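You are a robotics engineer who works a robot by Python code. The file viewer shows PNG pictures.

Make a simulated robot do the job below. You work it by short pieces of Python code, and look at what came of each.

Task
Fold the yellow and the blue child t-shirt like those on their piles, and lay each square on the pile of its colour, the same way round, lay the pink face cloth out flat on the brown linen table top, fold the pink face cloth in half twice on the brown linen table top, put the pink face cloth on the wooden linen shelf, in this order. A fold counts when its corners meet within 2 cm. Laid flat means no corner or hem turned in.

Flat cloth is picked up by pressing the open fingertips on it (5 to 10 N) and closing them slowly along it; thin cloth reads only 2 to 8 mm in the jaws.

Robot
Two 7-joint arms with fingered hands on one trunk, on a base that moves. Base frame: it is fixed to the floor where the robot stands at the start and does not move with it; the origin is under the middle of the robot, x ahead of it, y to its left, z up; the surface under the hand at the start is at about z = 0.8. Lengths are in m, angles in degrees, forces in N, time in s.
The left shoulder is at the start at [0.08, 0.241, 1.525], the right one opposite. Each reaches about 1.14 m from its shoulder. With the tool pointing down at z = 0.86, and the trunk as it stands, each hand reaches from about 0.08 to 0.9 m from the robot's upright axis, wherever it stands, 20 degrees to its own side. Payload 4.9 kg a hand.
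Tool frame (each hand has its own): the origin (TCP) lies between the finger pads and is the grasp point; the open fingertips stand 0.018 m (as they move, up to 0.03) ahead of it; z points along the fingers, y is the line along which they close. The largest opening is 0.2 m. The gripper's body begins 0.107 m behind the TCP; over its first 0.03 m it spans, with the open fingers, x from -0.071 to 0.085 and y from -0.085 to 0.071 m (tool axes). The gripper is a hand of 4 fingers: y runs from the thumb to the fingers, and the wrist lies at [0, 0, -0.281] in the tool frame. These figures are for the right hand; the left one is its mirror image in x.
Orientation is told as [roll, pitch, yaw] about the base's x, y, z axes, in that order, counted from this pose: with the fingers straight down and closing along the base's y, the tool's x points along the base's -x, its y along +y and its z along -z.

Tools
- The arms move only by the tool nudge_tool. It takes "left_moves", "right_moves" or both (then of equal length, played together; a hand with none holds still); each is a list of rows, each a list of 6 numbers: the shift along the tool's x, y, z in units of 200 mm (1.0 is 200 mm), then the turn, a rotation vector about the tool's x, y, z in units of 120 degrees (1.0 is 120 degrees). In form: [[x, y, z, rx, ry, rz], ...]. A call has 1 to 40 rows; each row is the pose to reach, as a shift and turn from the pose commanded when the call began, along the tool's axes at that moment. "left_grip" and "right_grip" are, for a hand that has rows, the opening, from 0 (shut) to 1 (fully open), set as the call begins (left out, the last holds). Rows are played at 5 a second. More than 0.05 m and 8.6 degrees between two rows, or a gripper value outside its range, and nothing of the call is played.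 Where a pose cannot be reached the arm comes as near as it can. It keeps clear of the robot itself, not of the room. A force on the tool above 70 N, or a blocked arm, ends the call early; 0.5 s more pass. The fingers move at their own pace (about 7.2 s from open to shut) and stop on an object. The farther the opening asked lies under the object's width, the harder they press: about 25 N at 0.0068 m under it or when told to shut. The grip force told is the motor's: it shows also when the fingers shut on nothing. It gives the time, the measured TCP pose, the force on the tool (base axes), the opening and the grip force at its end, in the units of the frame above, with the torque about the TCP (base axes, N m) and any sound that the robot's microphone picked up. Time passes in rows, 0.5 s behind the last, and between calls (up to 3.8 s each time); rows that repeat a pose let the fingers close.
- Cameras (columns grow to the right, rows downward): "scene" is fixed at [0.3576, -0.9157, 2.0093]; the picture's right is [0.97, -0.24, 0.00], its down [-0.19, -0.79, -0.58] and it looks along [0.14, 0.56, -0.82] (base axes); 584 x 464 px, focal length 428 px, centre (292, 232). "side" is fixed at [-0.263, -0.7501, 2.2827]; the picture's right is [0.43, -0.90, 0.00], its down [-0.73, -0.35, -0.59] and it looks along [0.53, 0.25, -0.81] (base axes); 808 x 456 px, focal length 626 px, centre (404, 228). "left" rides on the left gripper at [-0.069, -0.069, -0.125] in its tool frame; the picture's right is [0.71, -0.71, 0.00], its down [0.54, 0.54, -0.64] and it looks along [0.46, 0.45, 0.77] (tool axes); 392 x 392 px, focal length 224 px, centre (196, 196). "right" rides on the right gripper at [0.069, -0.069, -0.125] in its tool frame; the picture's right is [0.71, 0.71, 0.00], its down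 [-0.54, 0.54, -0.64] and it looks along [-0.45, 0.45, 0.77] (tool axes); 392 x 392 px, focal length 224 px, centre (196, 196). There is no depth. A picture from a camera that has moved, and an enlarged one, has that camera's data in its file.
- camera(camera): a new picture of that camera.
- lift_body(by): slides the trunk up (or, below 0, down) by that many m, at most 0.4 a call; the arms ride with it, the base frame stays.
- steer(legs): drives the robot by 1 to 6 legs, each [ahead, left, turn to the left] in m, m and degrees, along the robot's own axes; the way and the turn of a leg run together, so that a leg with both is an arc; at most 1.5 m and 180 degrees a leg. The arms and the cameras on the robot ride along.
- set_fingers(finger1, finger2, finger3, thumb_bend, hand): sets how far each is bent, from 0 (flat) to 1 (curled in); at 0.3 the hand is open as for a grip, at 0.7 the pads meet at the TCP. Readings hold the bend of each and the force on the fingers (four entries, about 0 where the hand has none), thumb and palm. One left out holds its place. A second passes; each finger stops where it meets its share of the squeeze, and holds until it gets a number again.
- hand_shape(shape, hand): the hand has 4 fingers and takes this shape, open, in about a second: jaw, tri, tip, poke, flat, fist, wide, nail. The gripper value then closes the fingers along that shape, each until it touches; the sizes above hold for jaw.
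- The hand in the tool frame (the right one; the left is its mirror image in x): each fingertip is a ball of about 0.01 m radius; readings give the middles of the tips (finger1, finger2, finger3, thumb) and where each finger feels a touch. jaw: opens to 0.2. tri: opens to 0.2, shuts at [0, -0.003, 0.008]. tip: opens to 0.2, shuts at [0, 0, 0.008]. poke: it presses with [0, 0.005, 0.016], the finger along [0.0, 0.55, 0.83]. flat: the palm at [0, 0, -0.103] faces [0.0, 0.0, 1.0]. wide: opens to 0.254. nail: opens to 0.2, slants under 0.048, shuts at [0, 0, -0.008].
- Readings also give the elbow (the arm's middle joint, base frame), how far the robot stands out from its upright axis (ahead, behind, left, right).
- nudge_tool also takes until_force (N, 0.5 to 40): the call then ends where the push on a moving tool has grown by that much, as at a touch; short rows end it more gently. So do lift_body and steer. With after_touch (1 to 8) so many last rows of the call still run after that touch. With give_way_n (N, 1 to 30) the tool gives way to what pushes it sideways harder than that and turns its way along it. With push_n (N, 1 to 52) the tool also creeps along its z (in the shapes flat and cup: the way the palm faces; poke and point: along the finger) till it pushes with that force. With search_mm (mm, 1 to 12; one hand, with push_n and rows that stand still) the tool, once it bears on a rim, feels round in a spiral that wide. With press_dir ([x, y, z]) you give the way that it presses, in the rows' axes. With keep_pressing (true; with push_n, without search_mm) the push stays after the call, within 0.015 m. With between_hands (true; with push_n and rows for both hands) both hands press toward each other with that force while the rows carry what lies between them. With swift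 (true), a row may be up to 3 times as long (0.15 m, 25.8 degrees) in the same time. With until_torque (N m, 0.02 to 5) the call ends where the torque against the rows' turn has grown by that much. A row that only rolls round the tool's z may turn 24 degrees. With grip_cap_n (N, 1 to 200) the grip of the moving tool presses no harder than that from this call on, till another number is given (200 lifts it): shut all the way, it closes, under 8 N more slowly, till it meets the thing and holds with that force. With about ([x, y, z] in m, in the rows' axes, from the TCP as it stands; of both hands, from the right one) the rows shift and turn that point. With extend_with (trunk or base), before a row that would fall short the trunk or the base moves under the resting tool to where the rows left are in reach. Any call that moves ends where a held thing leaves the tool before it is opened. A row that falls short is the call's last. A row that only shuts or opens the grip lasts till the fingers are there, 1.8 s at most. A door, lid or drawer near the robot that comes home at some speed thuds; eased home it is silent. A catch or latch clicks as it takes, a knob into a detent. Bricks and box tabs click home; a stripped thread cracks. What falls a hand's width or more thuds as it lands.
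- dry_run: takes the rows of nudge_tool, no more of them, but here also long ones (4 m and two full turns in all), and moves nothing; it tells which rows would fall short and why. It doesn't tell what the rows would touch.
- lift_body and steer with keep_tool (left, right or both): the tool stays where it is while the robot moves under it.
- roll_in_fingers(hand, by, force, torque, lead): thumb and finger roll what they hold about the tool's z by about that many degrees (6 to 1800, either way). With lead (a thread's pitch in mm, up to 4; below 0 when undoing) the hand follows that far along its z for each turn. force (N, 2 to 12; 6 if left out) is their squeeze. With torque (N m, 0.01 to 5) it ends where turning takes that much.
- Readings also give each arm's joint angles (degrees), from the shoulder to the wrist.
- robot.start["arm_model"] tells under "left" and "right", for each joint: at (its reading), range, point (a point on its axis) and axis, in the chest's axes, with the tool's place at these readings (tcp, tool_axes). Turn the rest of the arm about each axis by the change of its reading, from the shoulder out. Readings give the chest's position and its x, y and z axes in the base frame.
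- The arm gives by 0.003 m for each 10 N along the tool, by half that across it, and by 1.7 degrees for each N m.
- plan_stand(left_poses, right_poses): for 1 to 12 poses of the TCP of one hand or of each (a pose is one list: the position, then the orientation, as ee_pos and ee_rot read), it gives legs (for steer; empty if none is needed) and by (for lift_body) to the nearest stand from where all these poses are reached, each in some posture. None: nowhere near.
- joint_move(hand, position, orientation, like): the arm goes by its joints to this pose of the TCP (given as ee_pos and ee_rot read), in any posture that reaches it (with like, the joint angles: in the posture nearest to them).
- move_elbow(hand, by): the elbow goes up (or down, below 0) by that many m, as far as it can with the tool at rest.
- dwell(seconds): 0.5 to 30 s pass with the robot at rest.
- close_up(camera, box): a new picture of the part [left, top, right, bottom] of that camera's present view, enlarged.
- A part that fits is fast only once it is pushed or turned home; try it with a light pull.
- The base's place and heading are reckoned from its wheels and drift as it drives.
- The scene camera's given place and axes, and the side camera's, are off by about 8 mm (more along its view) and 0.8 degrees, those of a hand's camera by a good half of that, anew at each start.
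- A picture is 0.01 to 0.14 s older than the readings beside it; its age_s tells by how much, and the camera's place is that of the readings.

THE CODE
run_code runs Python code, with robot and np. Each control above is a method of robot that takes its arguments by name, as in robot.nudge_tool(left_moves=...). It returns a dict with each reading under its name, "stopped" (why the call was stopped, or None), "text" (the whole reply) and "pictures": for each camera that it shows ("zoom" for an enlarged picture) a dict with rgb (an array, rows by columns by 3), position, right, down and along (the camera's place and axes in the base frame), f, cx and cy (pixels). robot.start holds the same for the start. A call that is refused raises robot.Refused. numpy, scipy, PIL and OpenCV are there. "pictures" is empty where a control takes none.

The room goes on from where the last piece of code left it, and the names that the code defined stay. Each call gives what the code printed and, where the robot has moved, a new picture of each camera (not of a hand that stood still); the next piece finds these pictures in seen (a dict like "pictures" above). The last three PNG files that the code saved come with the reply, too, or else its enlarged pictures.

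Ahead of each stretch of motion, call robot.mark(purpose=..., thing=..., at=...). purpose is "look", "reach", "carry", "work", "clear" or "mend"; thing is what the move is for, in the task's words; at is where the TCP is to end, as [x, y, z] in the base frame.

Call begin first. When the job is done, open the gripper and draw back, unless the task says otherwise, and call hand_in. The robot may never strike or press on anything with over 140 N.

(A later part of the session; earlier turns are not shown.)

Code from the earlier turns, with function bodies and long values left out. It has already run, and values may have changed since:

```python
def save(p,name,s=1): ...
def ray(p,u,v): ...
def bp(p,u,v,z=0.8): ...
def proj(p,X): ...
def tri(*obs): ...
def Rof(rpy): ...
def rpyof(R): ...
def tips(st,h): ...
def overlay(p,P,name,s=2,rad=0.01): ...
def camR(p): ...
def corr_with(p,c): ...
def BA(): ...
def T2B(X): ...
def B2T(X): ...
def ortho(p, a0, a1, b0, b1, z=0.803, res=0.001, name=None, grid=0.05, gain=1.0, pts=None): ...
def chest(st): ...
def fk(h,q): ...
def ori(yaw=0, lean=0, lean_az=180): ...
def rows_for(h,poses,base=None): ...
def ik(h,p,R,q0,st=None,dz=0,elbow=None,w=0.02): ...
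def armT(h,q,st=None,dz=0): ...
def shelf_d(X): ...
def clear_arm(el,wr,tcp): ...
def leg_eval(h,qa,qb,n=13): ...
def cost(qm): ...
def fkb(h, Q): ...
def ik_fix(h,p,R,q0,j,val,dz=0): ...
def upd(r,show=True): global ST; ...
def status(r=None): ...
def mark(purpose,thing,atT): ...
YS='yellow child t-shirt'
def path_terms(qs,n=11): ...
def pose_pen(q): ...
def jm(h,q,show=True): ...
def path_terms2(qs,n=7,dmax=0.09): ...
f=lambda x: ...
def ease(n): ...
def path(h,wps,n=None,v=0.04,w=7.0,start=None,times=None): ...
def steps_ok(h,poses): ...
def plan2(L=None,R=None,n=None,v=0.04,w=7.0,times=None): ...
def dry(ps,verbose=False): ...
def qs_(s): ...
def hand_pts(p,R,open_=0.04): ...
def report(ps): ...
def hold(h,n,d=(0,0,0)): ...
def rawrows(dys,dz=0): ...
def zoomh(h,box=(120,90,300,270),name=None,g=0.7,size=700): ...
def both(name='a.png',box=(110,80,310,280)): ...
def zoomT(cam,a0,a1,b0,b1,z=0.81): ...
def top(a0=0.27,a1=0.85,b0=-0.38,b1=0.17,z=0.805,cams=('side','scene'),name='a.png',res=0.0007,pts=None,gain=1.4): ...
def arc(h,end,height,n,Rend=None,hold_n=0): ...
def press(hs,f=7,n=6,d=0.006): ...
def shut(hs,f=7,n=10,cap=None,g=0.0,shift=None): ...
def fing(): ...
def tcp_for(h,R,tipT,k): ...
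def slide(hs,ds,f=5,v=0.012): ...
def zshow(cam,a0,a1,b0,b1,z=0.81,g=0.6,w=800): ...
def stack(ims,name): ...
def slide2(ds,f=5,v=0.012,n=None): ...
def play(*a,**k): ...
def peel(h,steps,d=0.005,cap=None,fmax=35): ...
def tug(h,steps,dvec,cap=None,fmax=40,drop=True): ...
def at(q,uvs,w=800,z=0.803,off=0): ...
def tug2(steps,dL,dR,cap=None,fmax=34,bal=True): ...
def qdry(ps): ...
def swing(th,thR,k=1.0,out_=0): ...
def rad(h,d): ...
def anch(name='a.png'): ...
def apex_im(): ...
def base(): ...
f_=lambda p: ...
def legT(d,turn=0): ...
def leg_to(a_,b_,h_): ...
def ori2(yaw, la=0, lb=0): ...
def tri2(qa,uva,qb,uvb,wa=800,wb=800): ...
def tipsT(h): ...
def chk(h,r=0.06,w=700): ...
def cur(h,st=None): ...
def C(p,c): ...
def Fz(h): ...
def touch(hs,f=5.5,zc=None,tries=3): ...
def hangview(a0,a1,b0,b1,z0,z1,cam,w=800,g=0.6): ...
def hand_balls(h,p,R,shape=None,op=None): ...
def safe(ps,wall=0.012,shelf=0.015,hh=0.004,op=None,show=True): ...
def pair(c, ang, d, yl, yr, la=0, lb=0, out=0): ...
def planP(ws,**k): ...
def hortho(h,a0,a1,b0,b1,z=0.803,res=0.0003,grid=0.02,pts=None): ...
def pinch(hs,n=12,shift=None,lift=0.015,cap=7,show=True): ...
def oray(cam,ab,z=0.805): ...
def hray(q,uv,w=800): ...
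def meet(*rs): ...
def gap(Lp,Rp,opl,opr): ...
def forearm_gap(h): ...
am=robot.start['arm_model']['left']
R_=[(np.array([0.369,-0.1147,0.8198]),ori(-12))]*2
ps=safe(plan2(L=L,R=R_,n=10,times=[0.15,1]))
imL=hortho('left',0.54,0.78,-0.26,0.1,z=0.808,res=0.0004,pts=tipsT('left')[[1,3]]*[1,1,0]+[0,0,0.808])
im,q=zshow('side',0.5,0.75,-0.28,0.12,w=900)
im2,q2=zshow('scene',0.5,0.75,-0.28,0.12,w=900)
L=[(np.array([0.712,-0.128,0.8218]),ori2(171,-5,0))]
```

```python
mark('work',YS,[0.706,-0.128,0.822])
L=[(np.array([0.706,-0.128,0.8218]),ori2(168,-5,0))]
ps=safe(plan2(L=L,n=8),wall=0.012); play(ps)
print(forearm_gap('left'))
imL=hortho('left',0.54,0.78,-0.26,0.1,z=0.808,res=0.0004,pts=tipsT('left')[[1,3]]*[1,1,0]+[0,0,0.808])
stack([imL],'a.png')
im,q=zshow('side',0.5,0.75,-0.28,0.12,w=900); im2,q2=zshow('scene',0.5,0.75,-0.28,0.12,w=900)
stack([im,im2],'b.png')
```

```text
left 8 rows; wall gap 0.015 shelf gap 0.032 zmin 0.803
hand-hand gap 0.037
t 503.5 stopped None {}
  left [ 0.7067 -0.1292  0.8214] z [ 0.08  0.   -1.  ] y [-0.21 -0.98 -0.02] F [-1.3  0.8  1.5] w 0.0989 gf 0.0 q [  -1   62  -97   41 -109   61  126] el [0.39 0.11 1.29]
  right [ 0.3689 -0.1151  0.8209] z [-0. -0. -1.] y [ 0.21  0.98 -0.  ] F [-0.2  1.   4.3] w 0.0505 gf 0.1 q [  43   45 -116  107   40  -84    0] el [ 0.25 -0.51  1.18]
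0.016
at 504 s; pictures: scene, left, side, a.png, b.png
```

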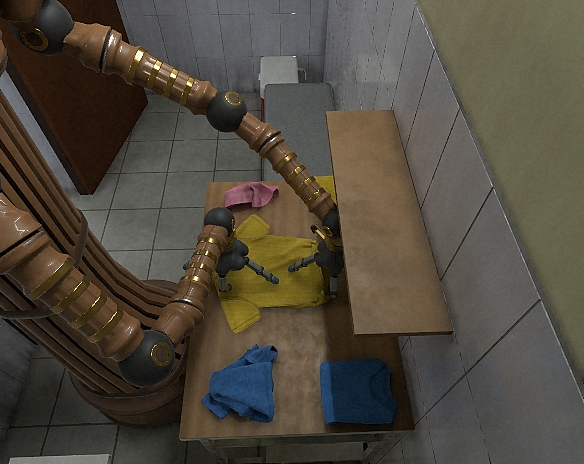

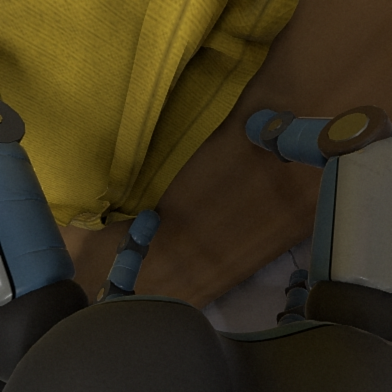

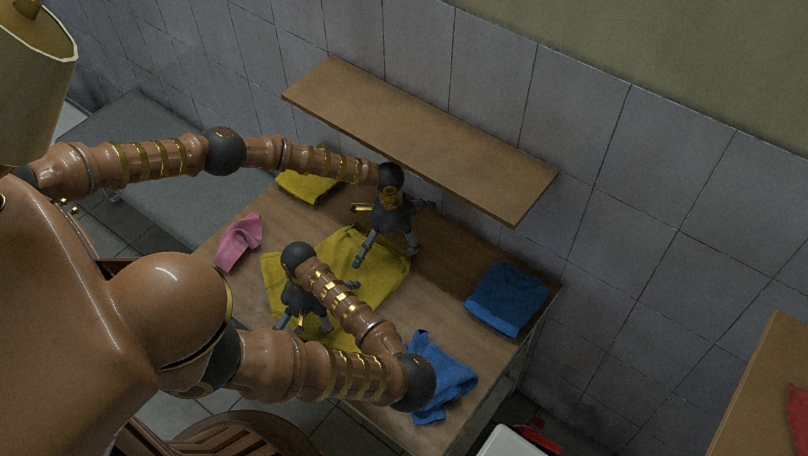

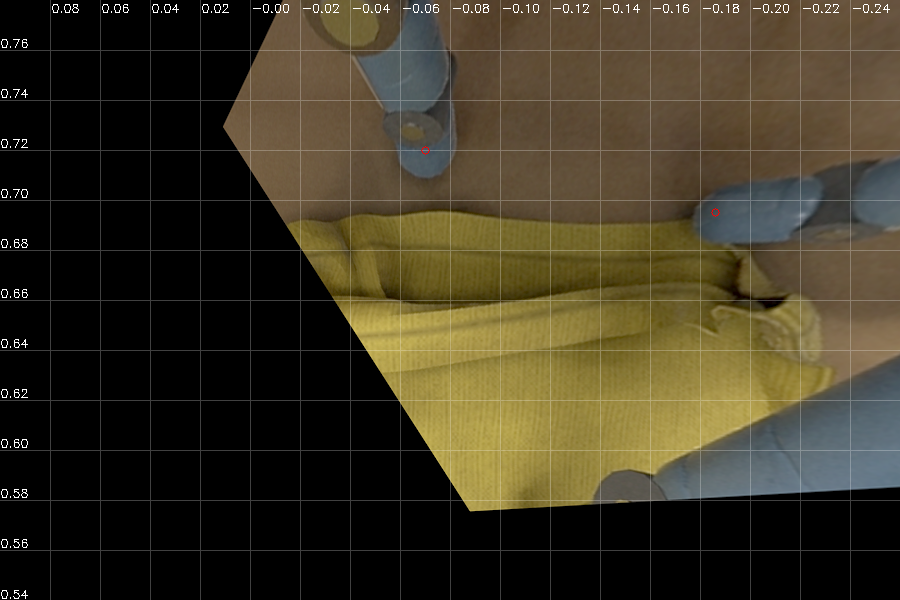

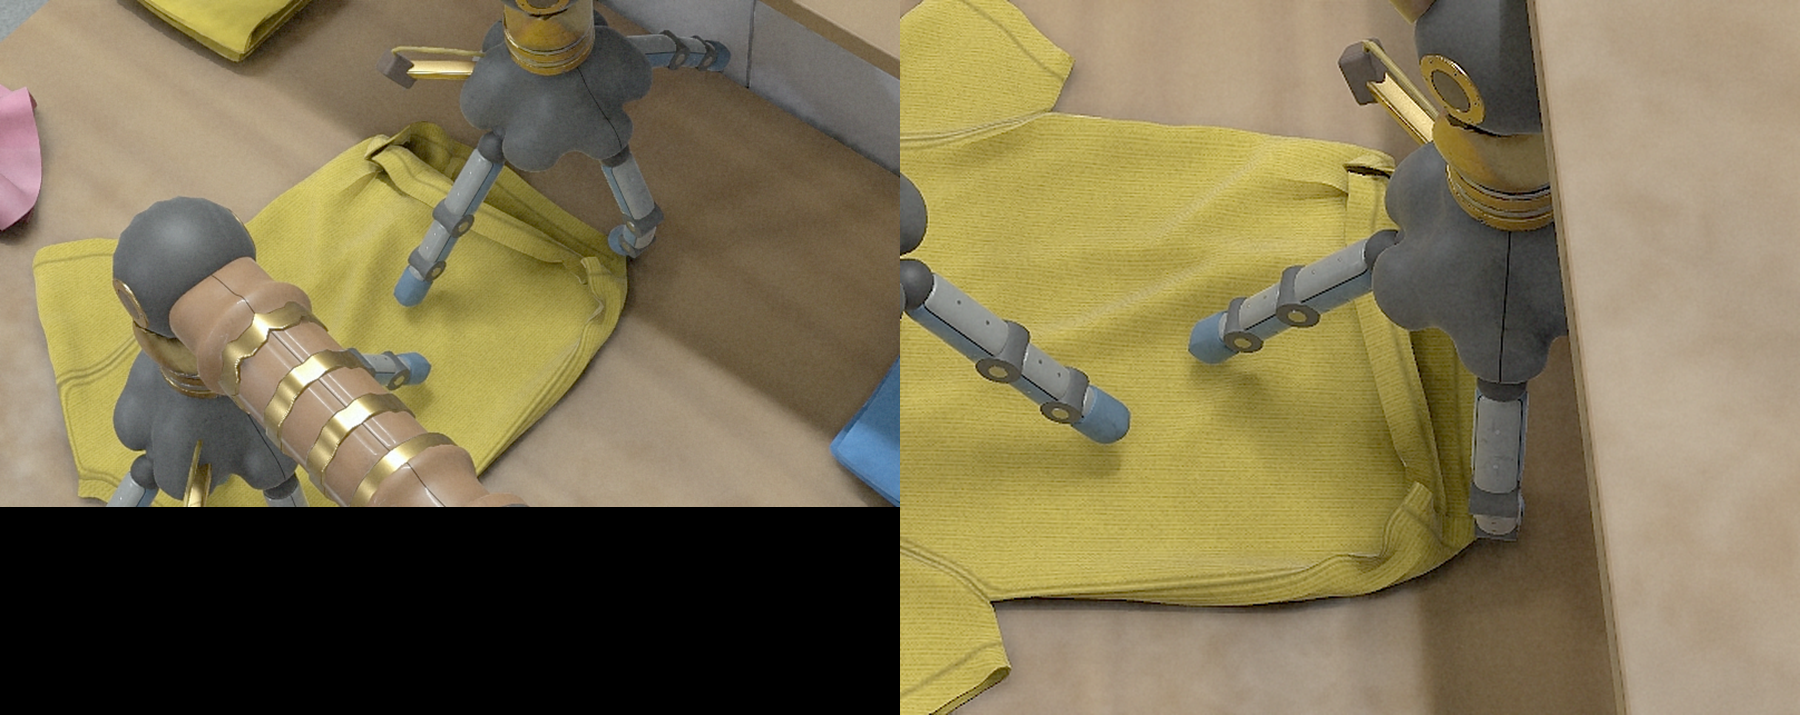

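```python
p,R=cur('left')
mark('work',YS,[0.702,-0.095,0.8212])
L=[(np.array([0.70,-0.125,0.838]),ori2(169,-5,0)),(np.array([0.64,-0.10,0.845]),ori2(176,-2,0)),(np.array([0.613,-0.093,0.836]),ori2(179,0,0)),(np.array([0.612,-0.092,0.8212]),ori2(180,0,0))]
ps=safe(plan2(L=L,n=12,times=[0.2,0.55,0.8,1]),wall=0.012,op=0.15); play(ps,lg=0.75)
print(tipsT('left').round(3))
imL=hortho('left',0.54,0.78,-0.26,0.1,z=0.806,res=0.0004,pts=tipsT('left')[[1,3]]*[1,1,0]+[0,0,0.806])
stack([imL],'a.png')
```

```text
left 12 rows; wall gap 0.015 shelf gap 0.013 zmin 0.803
Traceback (most recent call last):
  File "code175", line 4, in <module>
    ps=safe(plan2(L=L,n=12,times=[0.2,0.55,0.8,1]),wall=0.012,op=0.15); play(ps,lg=0.75)
  File "code131", line 19, in safe
    assert w>wall and s>shelf
           ^^^^^^^^^^^^^^^^^^
AssertionError
at 504 s; pictures: none, as the robot has not moved
```

```python
mark('work',YS,[0.702,-0.095,0.8212])
L=[(np.array([0.698,-0.125,0.833]),ori2(169,-5,0)),(np.array([0.645,-0.10,0.842]),ori2(176,-4,0)),(np.array([0.613,-0.093,0.834]),ori2(179,-1,0)),(np.array([0.612,-0.092,0.8212]),ori2(180,0,0))]
ps=safe(plan2(L=L,n=12,times=[0.2,0.55,0.8,1]),wall=0.012,op=0.15); play(ps,lg=0.75)
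print(tipsT('left').round(3))
imL=hortho('left',0.54,0.78,-0.26,0.1,z=0.806,res=0.0004,pts=tipsT('left')[[1,3]]*[1,1,0]+[0,0,0.806])
stack([imL],'a.png')
```

```text
left 12 rows; wall gap 0.015 shelf gap 0.019 zmin 0.803
hand-hand gap 0.023
t 506.8 stopped None {}
  left [ 0.6113 -0.0911  0.8214] z [-0.    0.01 -1.  ] y [-0.   -1.   -0.01] F [-0.1  0.1  0.6] w 0.1502 gf 0.1 q [  14   60 -103   66 -114   68  150] el [0.38 0.21 1.27]
  right [ 0.3689 -0.1147  0.821 ] z [-0. -0. -1.] y [ 0.21  0.98 -0.  ] F [-0.1  1.1  4.6] w 0.0498 gf 0.0 q [  43   45 -116  107   40  -84    0] el [ 0.25 -0.51  1.18]
[[ 0.466 -0.091  0.835]
 [ 0.61  -0.176  0.813]
 [ 0.757 -0.091  0.835]
 [ 0.612 -0.007  0.813]]
at 507 s; pictures: scene, left, side, a.png
```

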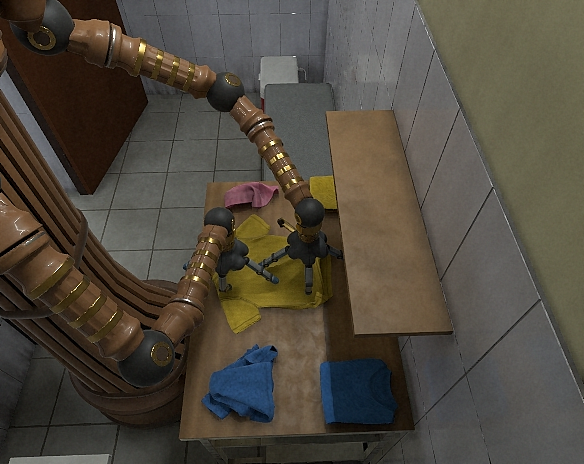

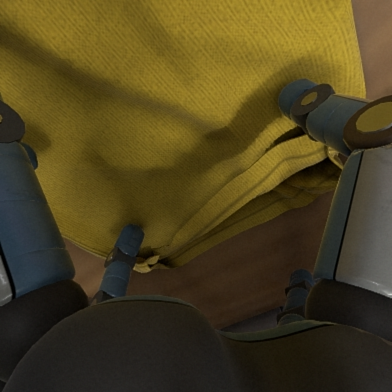

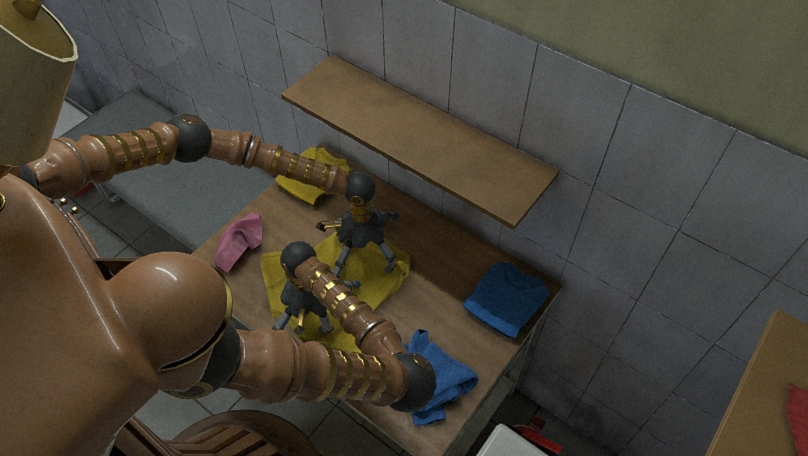

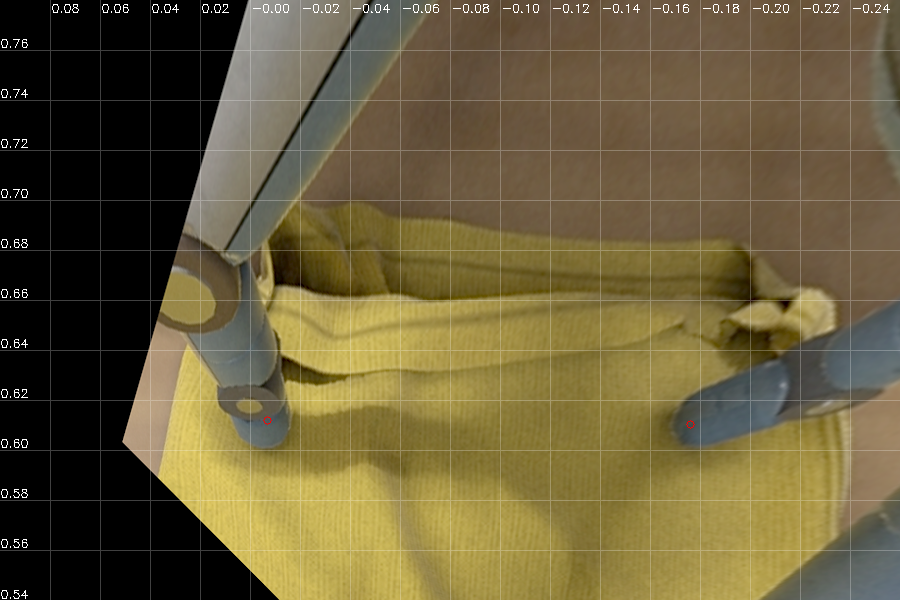

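```python
L=[(np.array([0.700,-0.092,0.8214]),ori2(178,-4,0))]
ps=safe(plan2(L=L,n=12),wall=0.012,op=0.2); play(ps,lg=0.98)
print(forearm_gap('left'),tipsT('left').round(3))
imL=hortho('left',0.54,0.78,-0.26,0.1,z=0.806,res=0.0004,pts=tipsT('left')[[1,3]]*[1,1,0]+[0,0,0.806])
stack([imL],'a.png')
im,q=zshow('side',0.5,0.75,-0.28,0.12,w=900); im2,q2=zshow('scene',0.5,0.75,-0.28,0.12,w=900)
stack([im,im2],'b.png')
```

```text
left 12 rows; wall gap 0.018 shelf gap 0.032 zmin 0.803
hand-hand gap 0.023
t 509.7 stopped None {}
  left [ 0.701  -0.0918  0.821 ] z [ 0.07 -0.   -1.  ] y [-0.04 -1.    0.  ] F [-1.8  0.6 -0.6] w 0.1956 gf 0.0 q [   6   62  -98   48 -111   62  137] el [0.4  0.15 1.29]
  right [ 0.3688 -0.1149  0.8209] z [-0. -0. -1.] y [ 0.21  0.98 -0.  ] F [-0.3  0.9  4.3] w 0.0504 gf 0.0 q [  43   45 -116  107   40  -84    0] el [ 0.25 -0.51  1.18]
0.018 [[ 0.555 -0.086  0.823]
 [ 0.698 -0.2    0.813]
 [ 0.845 -0.097  0.846]
 [ 0.705  0.016  0.813]]
at 510 s; pictures: scene, left, side, a.png, b.png
```

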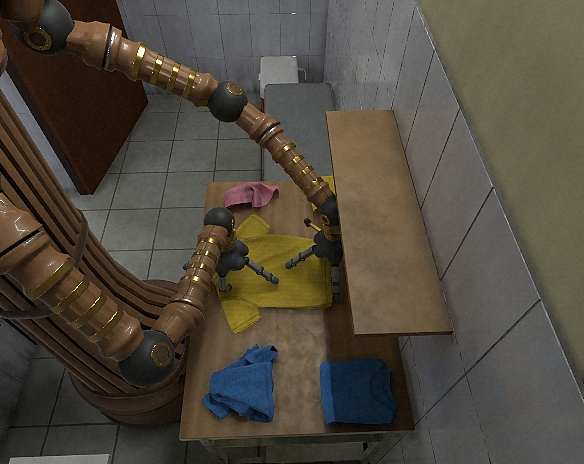

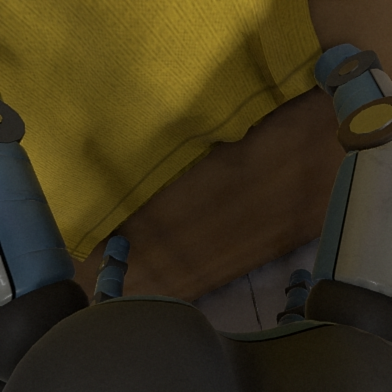

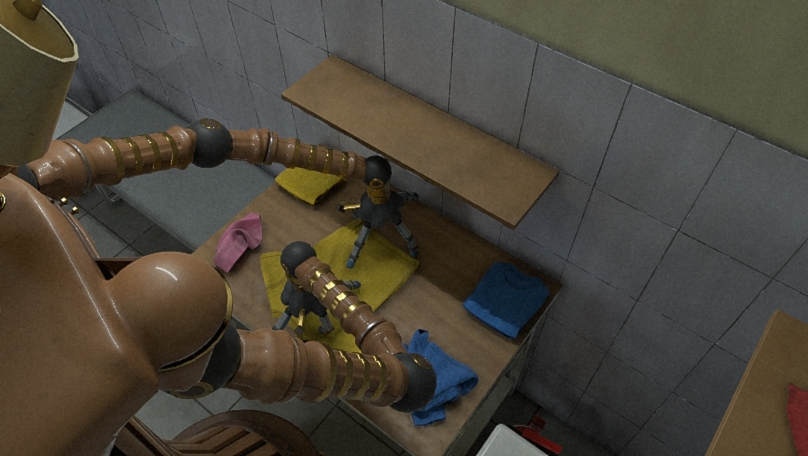

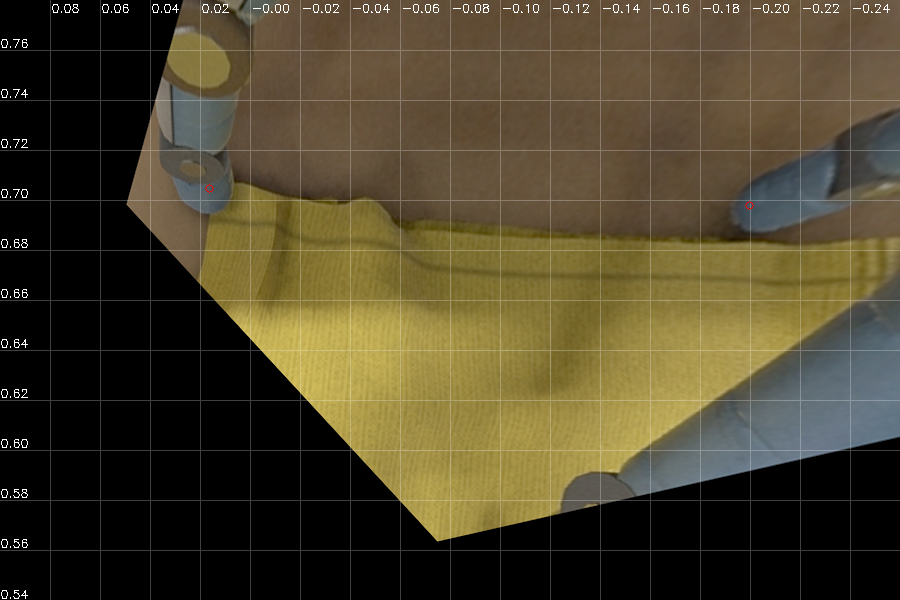

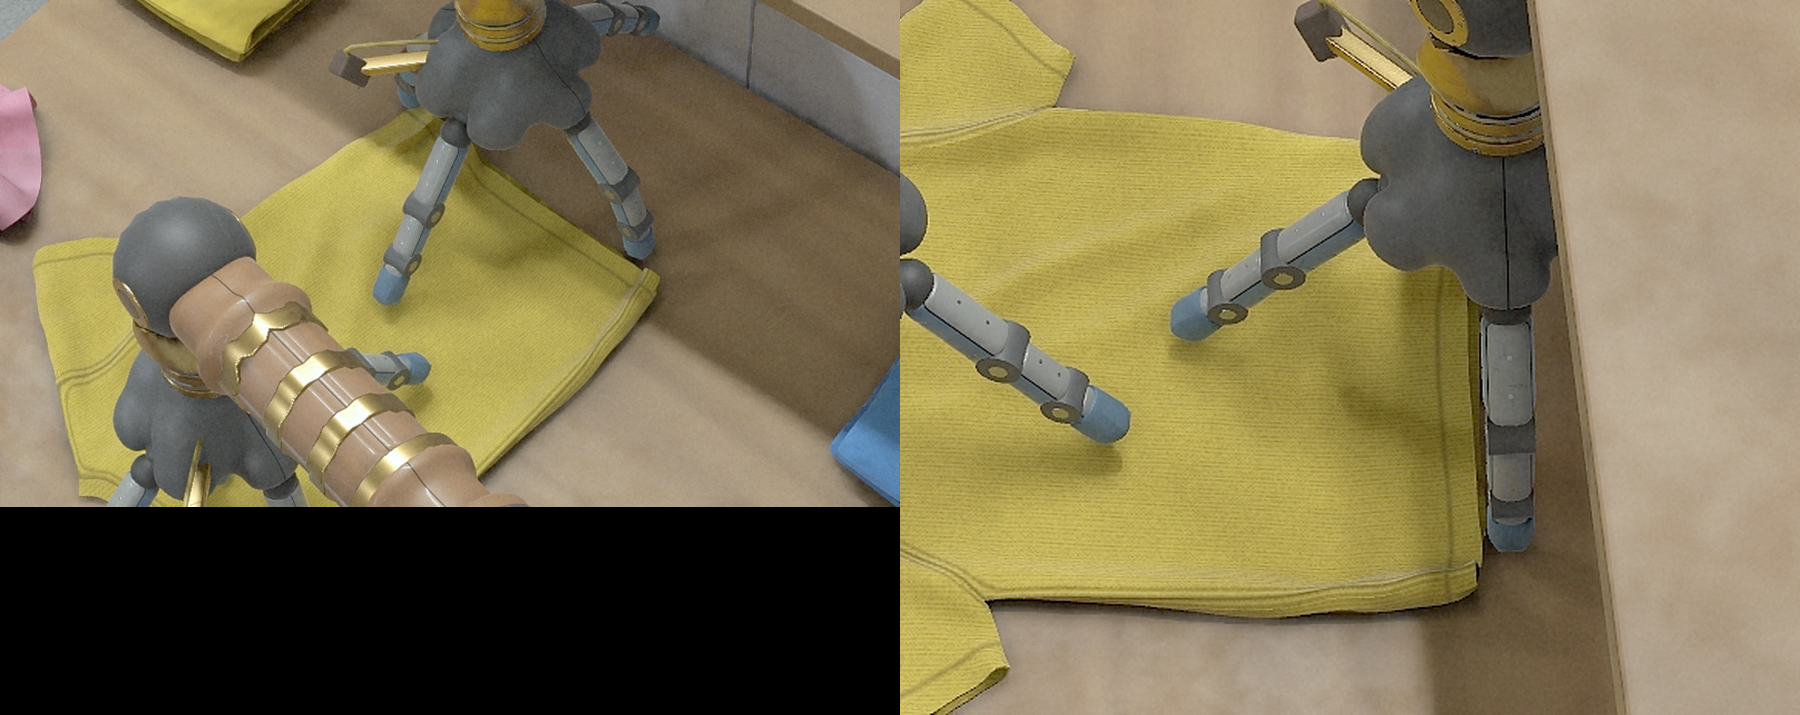

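```python
pL,RL=cur('left'); pR,RR=cur('right')
L=[(np.array([0.695,-0.085,0.833]),ori2(178,-4,0)),(np.array([0.68,-0.03,0.836]),ori2(176,-4,4)),(np.array([0.678,-0.012,0.832]),ori2(175,-3,6))]
R_=[(pR+[0,-0.005,0.02],RR),(np.array([0.47,-0.23,0.85]),ori2(-5,-2,-4)),(np.array([0.652,-0.192,0.834]),ori2(-3,-3,-6))]
ps=plan2(L=L,R=R_,n=28,times=[0.12,0.6,1])
# opening over time
ops=np.maximum(0.02,0.196-0.028*0.2*np.arange(1,29))
print(min(gap(ps['left'][i],ps['right'][i],ops[i],0.03) for i in range(28)),[round(gap(ps['left'][i],ps['right'][i],ops[i],0.03),3) for i in range(0,28,2)])
safe(ps,op=0.02); print(qdry(ps))
```

```text
0.017845113198305652 [np.float64(0.055), np.float64(0.057), np.float64(0.061), np.float64(0.072), np.float64(0.096), np.float64(0.118), np.float64(0.115), np.float64(0.117), np.float64(0.114), np.float64(0.111), np.float64(0.106), np.float64(0.075), np.float64(0.047), np.float64(0.025)]
left 28 rows; wall gap 0.018 shelf gap 0.019 zmin 0.805
right 28 rows; wall gap 0.066 shelf gap 0.032 zmin 0.807
hand-hand gap 0.024
(True, [])
at 510 s; pictures: scene, side
```

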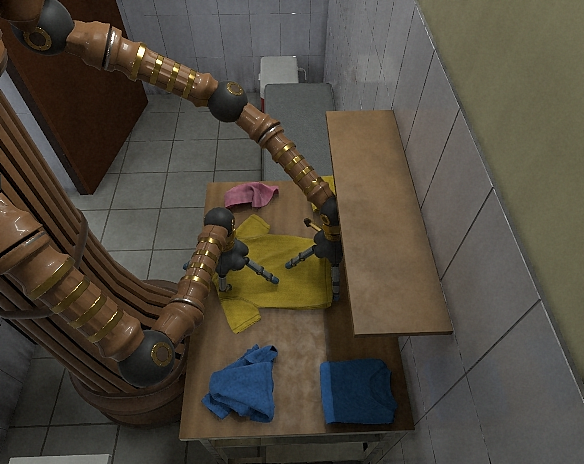

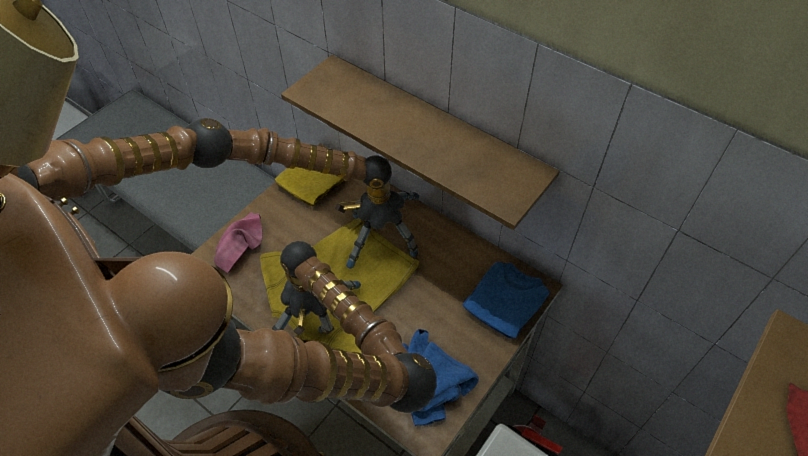

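```python
mark('reach',YS,[0.678,-0.012,0.832])
play(ps,lg=0.1,rg_=0.1)
print(tipsT('left').round(3),tipsT('right').round(3),forearm_gap('left'),forearm_gap('right'))
def tp(h,z=0.804): return tipsT(h)[[1,3]]*[1,1,0]+[0,0,z]
imL=hortho('left',0.56,0.76,-0.15,0.1,z=0.804,res=0.0003,pts=tp('left')); imR=hortho('right',0.56,0.76,-0.3,-0.05,z=0.804,res=0.0003,pts=tp('right'))
stack([imL,imR],'a.png')
qs=top(0.25,0.77,-0.38,0.22,res=0.0007,name='b.png')
```

```text
t 516.4 stopped None {}
  left [ 0.6776 -0.0117  0.8325] z [ 0.06 -0.11 -0.99] y [-0.08 -0.99  0.1 ] F [ 0.9  0.1 -1.4] w 0.0206 gf 0.1 q [  24   61 -101   64 -111   62  132] el [0.37 0.27 1.28]
  right [ 0.6526 -0.1907  0.8327] z [ 0.05  0.1  -0.99] y [0.05 0.99 0.11] F [-2.1  1.2 -0.7] w 0.0202 gf 0.1 q [ 31  58 -99  72  62 -66 -40] el [ 0.35 -0.49  1.26]
[[ 0.532  0.001  0.836]
 [ 0.676 -0.032  0.827]
 [ 0.822 -0.022  0.856]
 [ 0.68   0.007  0.823]] [[ 0.506 -0.185  0.838]
 [ 0.654 -0.17   0.826]
 [ 0.797 -0.199  0.854]
 [ 0.652 -0.21   0.823]] 0.021 0.033
at 516 s; pictures: scene, right, left, side, a.png, b.png
```

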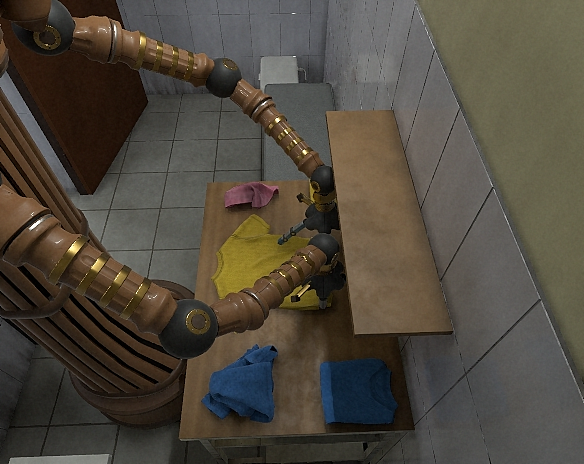

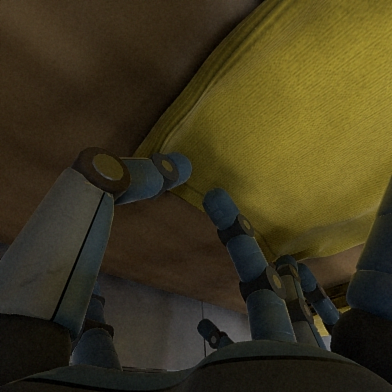

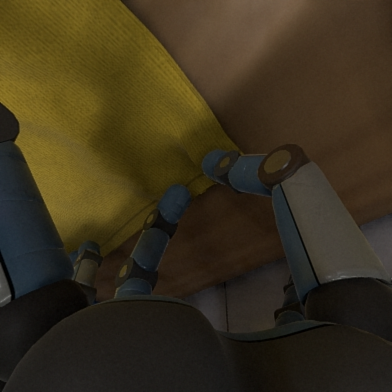

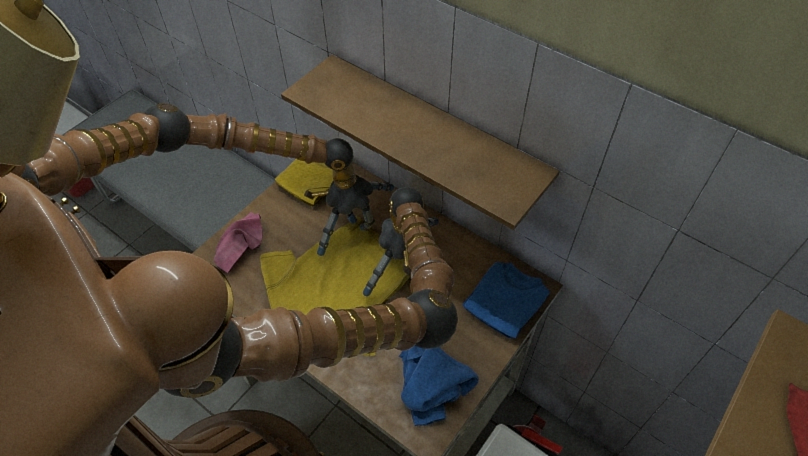

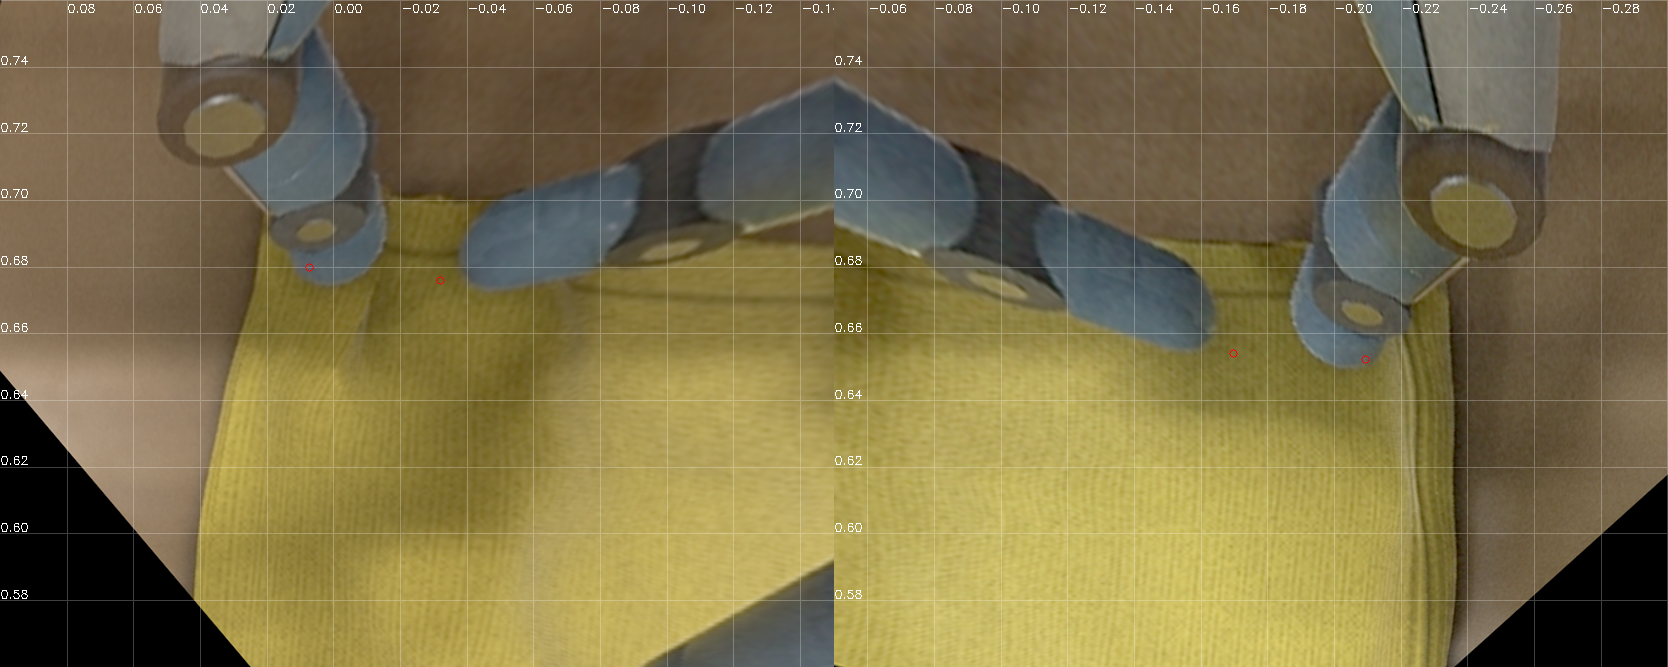

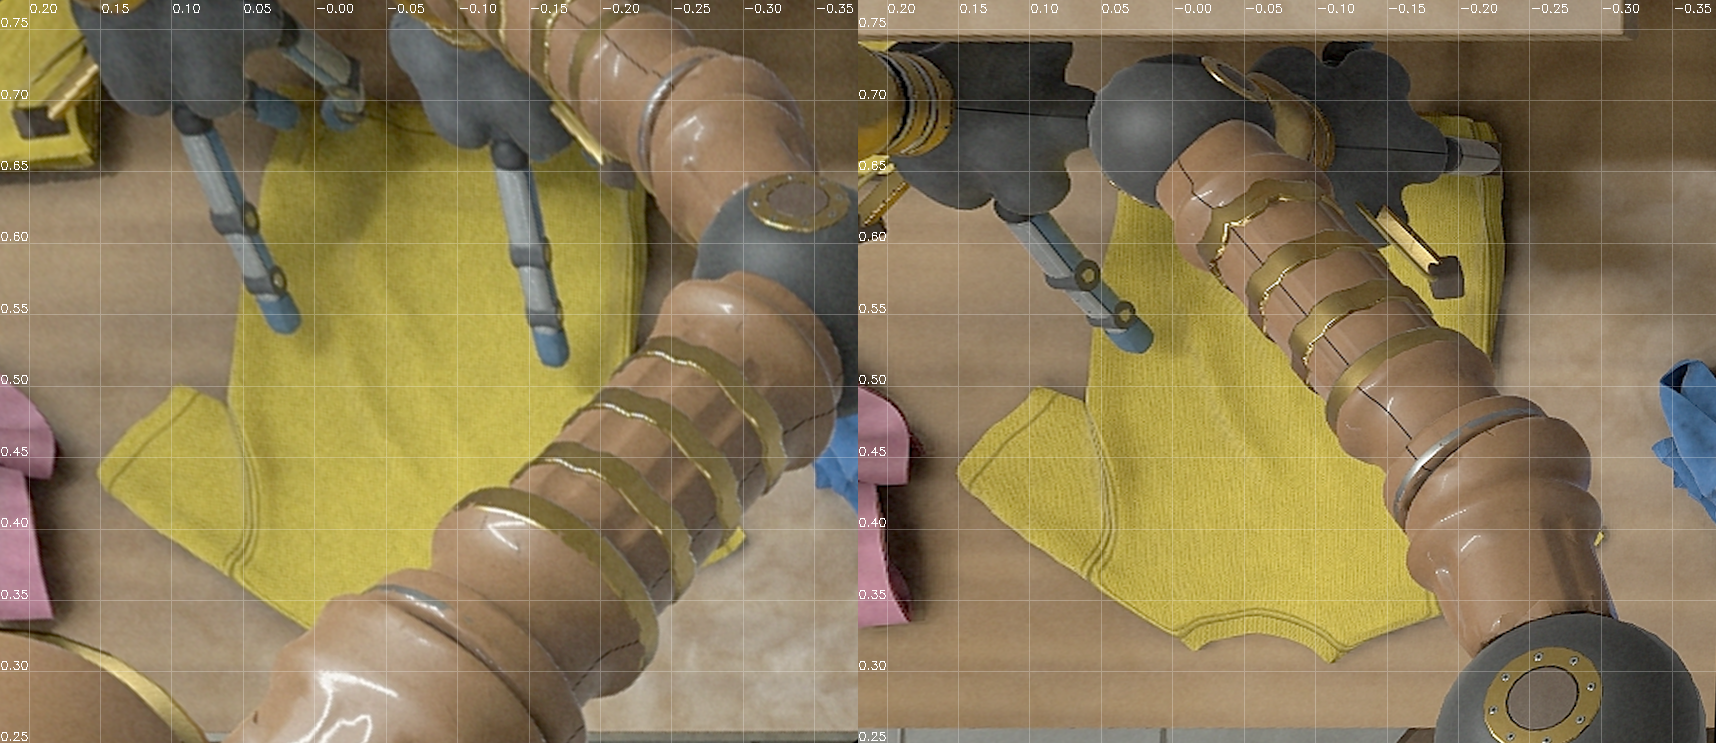

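```python
pL,RL=cur('left'); pR,RR=cur('right')
mark('work',YS,[0.68,0.016,0.8215])
L=[(np.array([0.678,-0.012,0.8214]),RL),(np.array([0.680,0.016,0.8212]),RL)]
R_=[(np.array([0.658,-0.188,0.8230]),RR),(np.array([0.657,-0.222,0.8228]),RR)]
ps=safe(plan2(L=L,R=R_,n=13,times=[0.3,1]),op=0.02); play(ps)
imL=hortho('left',0.54,0.76,-0.15,0.1,z=0.804,res=0.0003,pts=tp('left')); imR=hortho('right',0.54,0.76,-0.3,-0.05,z=0.804,res=0.0003,pts=tp('right'))
stack([imL,imR],'a.png')
```

```text
left 13 rows; wall gap 0.038 shelf gap 0.026 zmin 0.801
right 13 rows; wall gap 0.060 shelf gap 0.034 zmin 0.803
hand-hand gap 0.019
t 519.5 stopped None {}
  left [0.68   0.016  0.8222] z [ 0.06 -0.11 -0.99] y [-0.08 -0.99  0.1 ] F [-0.5 -2.   5.3] w 0.0199 gf 0.1 q [  26   60 -102   63 -111   61  130] el [0.37 0.28 1.28]
  right [ 0.6576 -0.2218  0.8237] z [ 0.05  0.1  -0.99] y [0.05 0.99 0.11] F [-1.9  1.8  1.6] w 0.0203 gf 0.1 q [ 33  57 -99  70  62 -65 -44] el [ 0.34 -0.5   1.25]
at 519 s; pictures: scene, right, left, side, a.png
```

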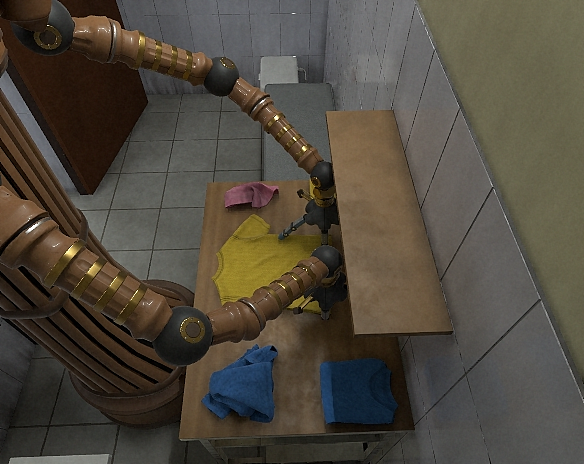

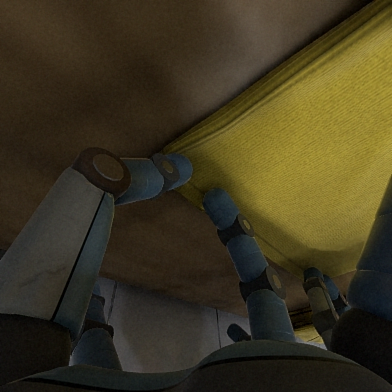

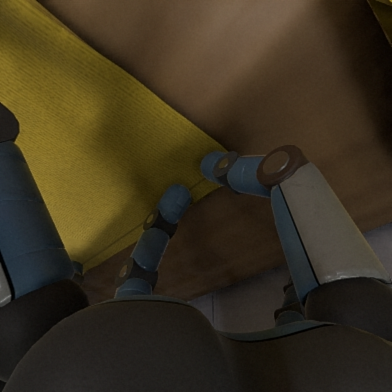

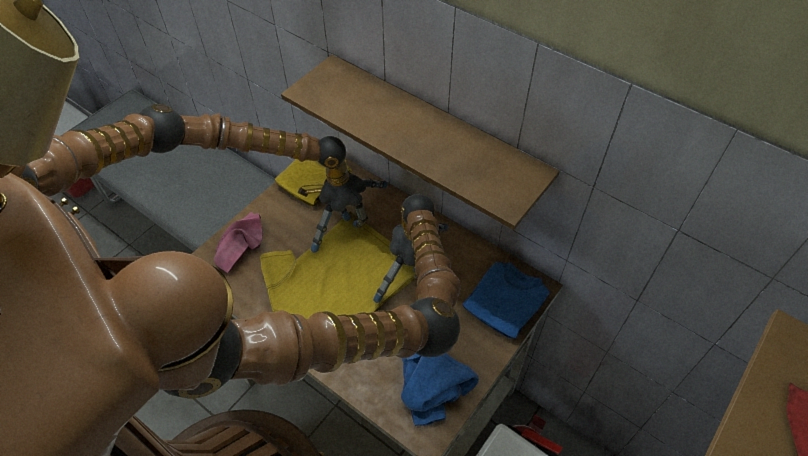

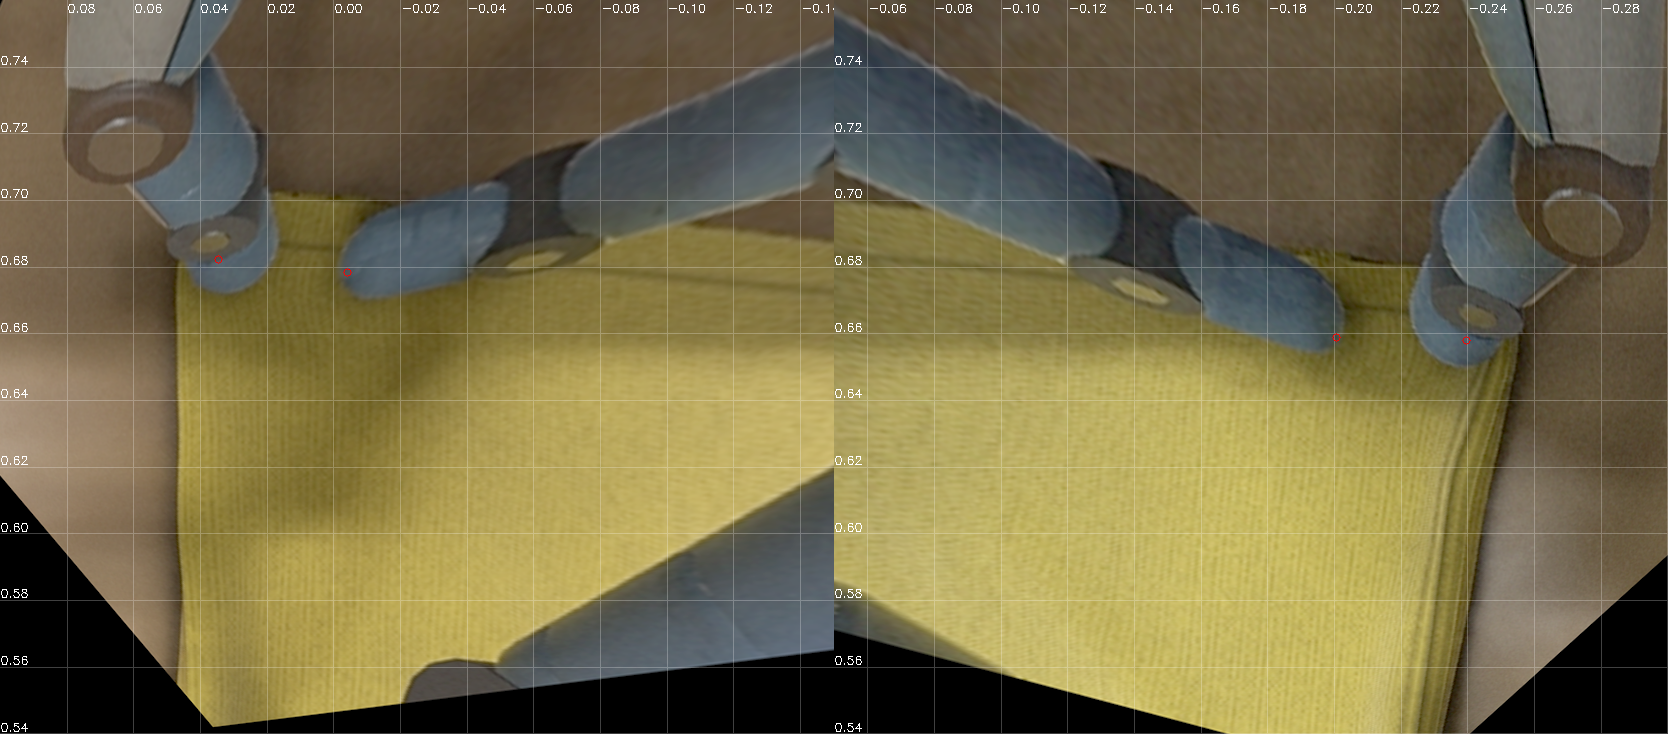

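```python
pL,RL=cur('left')
L=[(pL+[-0.004,0.002,0.014],RL),(np.array([0.56,0.07,0.86]),ori2(173,-1,2)),(np.array([0.44,0.108,0.84]),ori(172))]
ps=safe(plan2(L=L,n=13,times=[0.15,0.58,1]),op=0.05)
mark('reach',YS,[0.44,0.108,0.8204]); play(ps,lg=0.24)
imL=hortho('left',0.28,0.56,-0.08,0.2,z=0.804,res=0.0003,pts=tp('left'))
stack([imL],'a.png')
qs=top(0.25,0.77,-0.38,0.22,res=0.0007,name='b.png')
```

```text
left 13 rows; wall gap 0.039 shelf gap 0.018 zmin 0.805
hand-hand gap 0.074
t 522.6 stopped None {}
  left [0.4398 0.1087 0.8398] z [ 0.  0. -1.] y [-0.14 -0.99  0.  ] F [0.2 0.9 0.2] w 0.0497 gf 0.1 q [  53   64 -123  107 -127   70  150] el [0.26 0.44 1.28]
  right [ 0.6568 -0.222   0.8237] z [ 0.05  0.1  -0.99] y [0.05 0.99 0.1 ] F [-1.3  0.7  2.3] w 0.0203 gf 0.1 q [ 33  57 -99  70  62 -65 -44] el [ 0.34 -0.5   1.25]
at 523 s; pictures: scene, left, side, a.png, b.png
```

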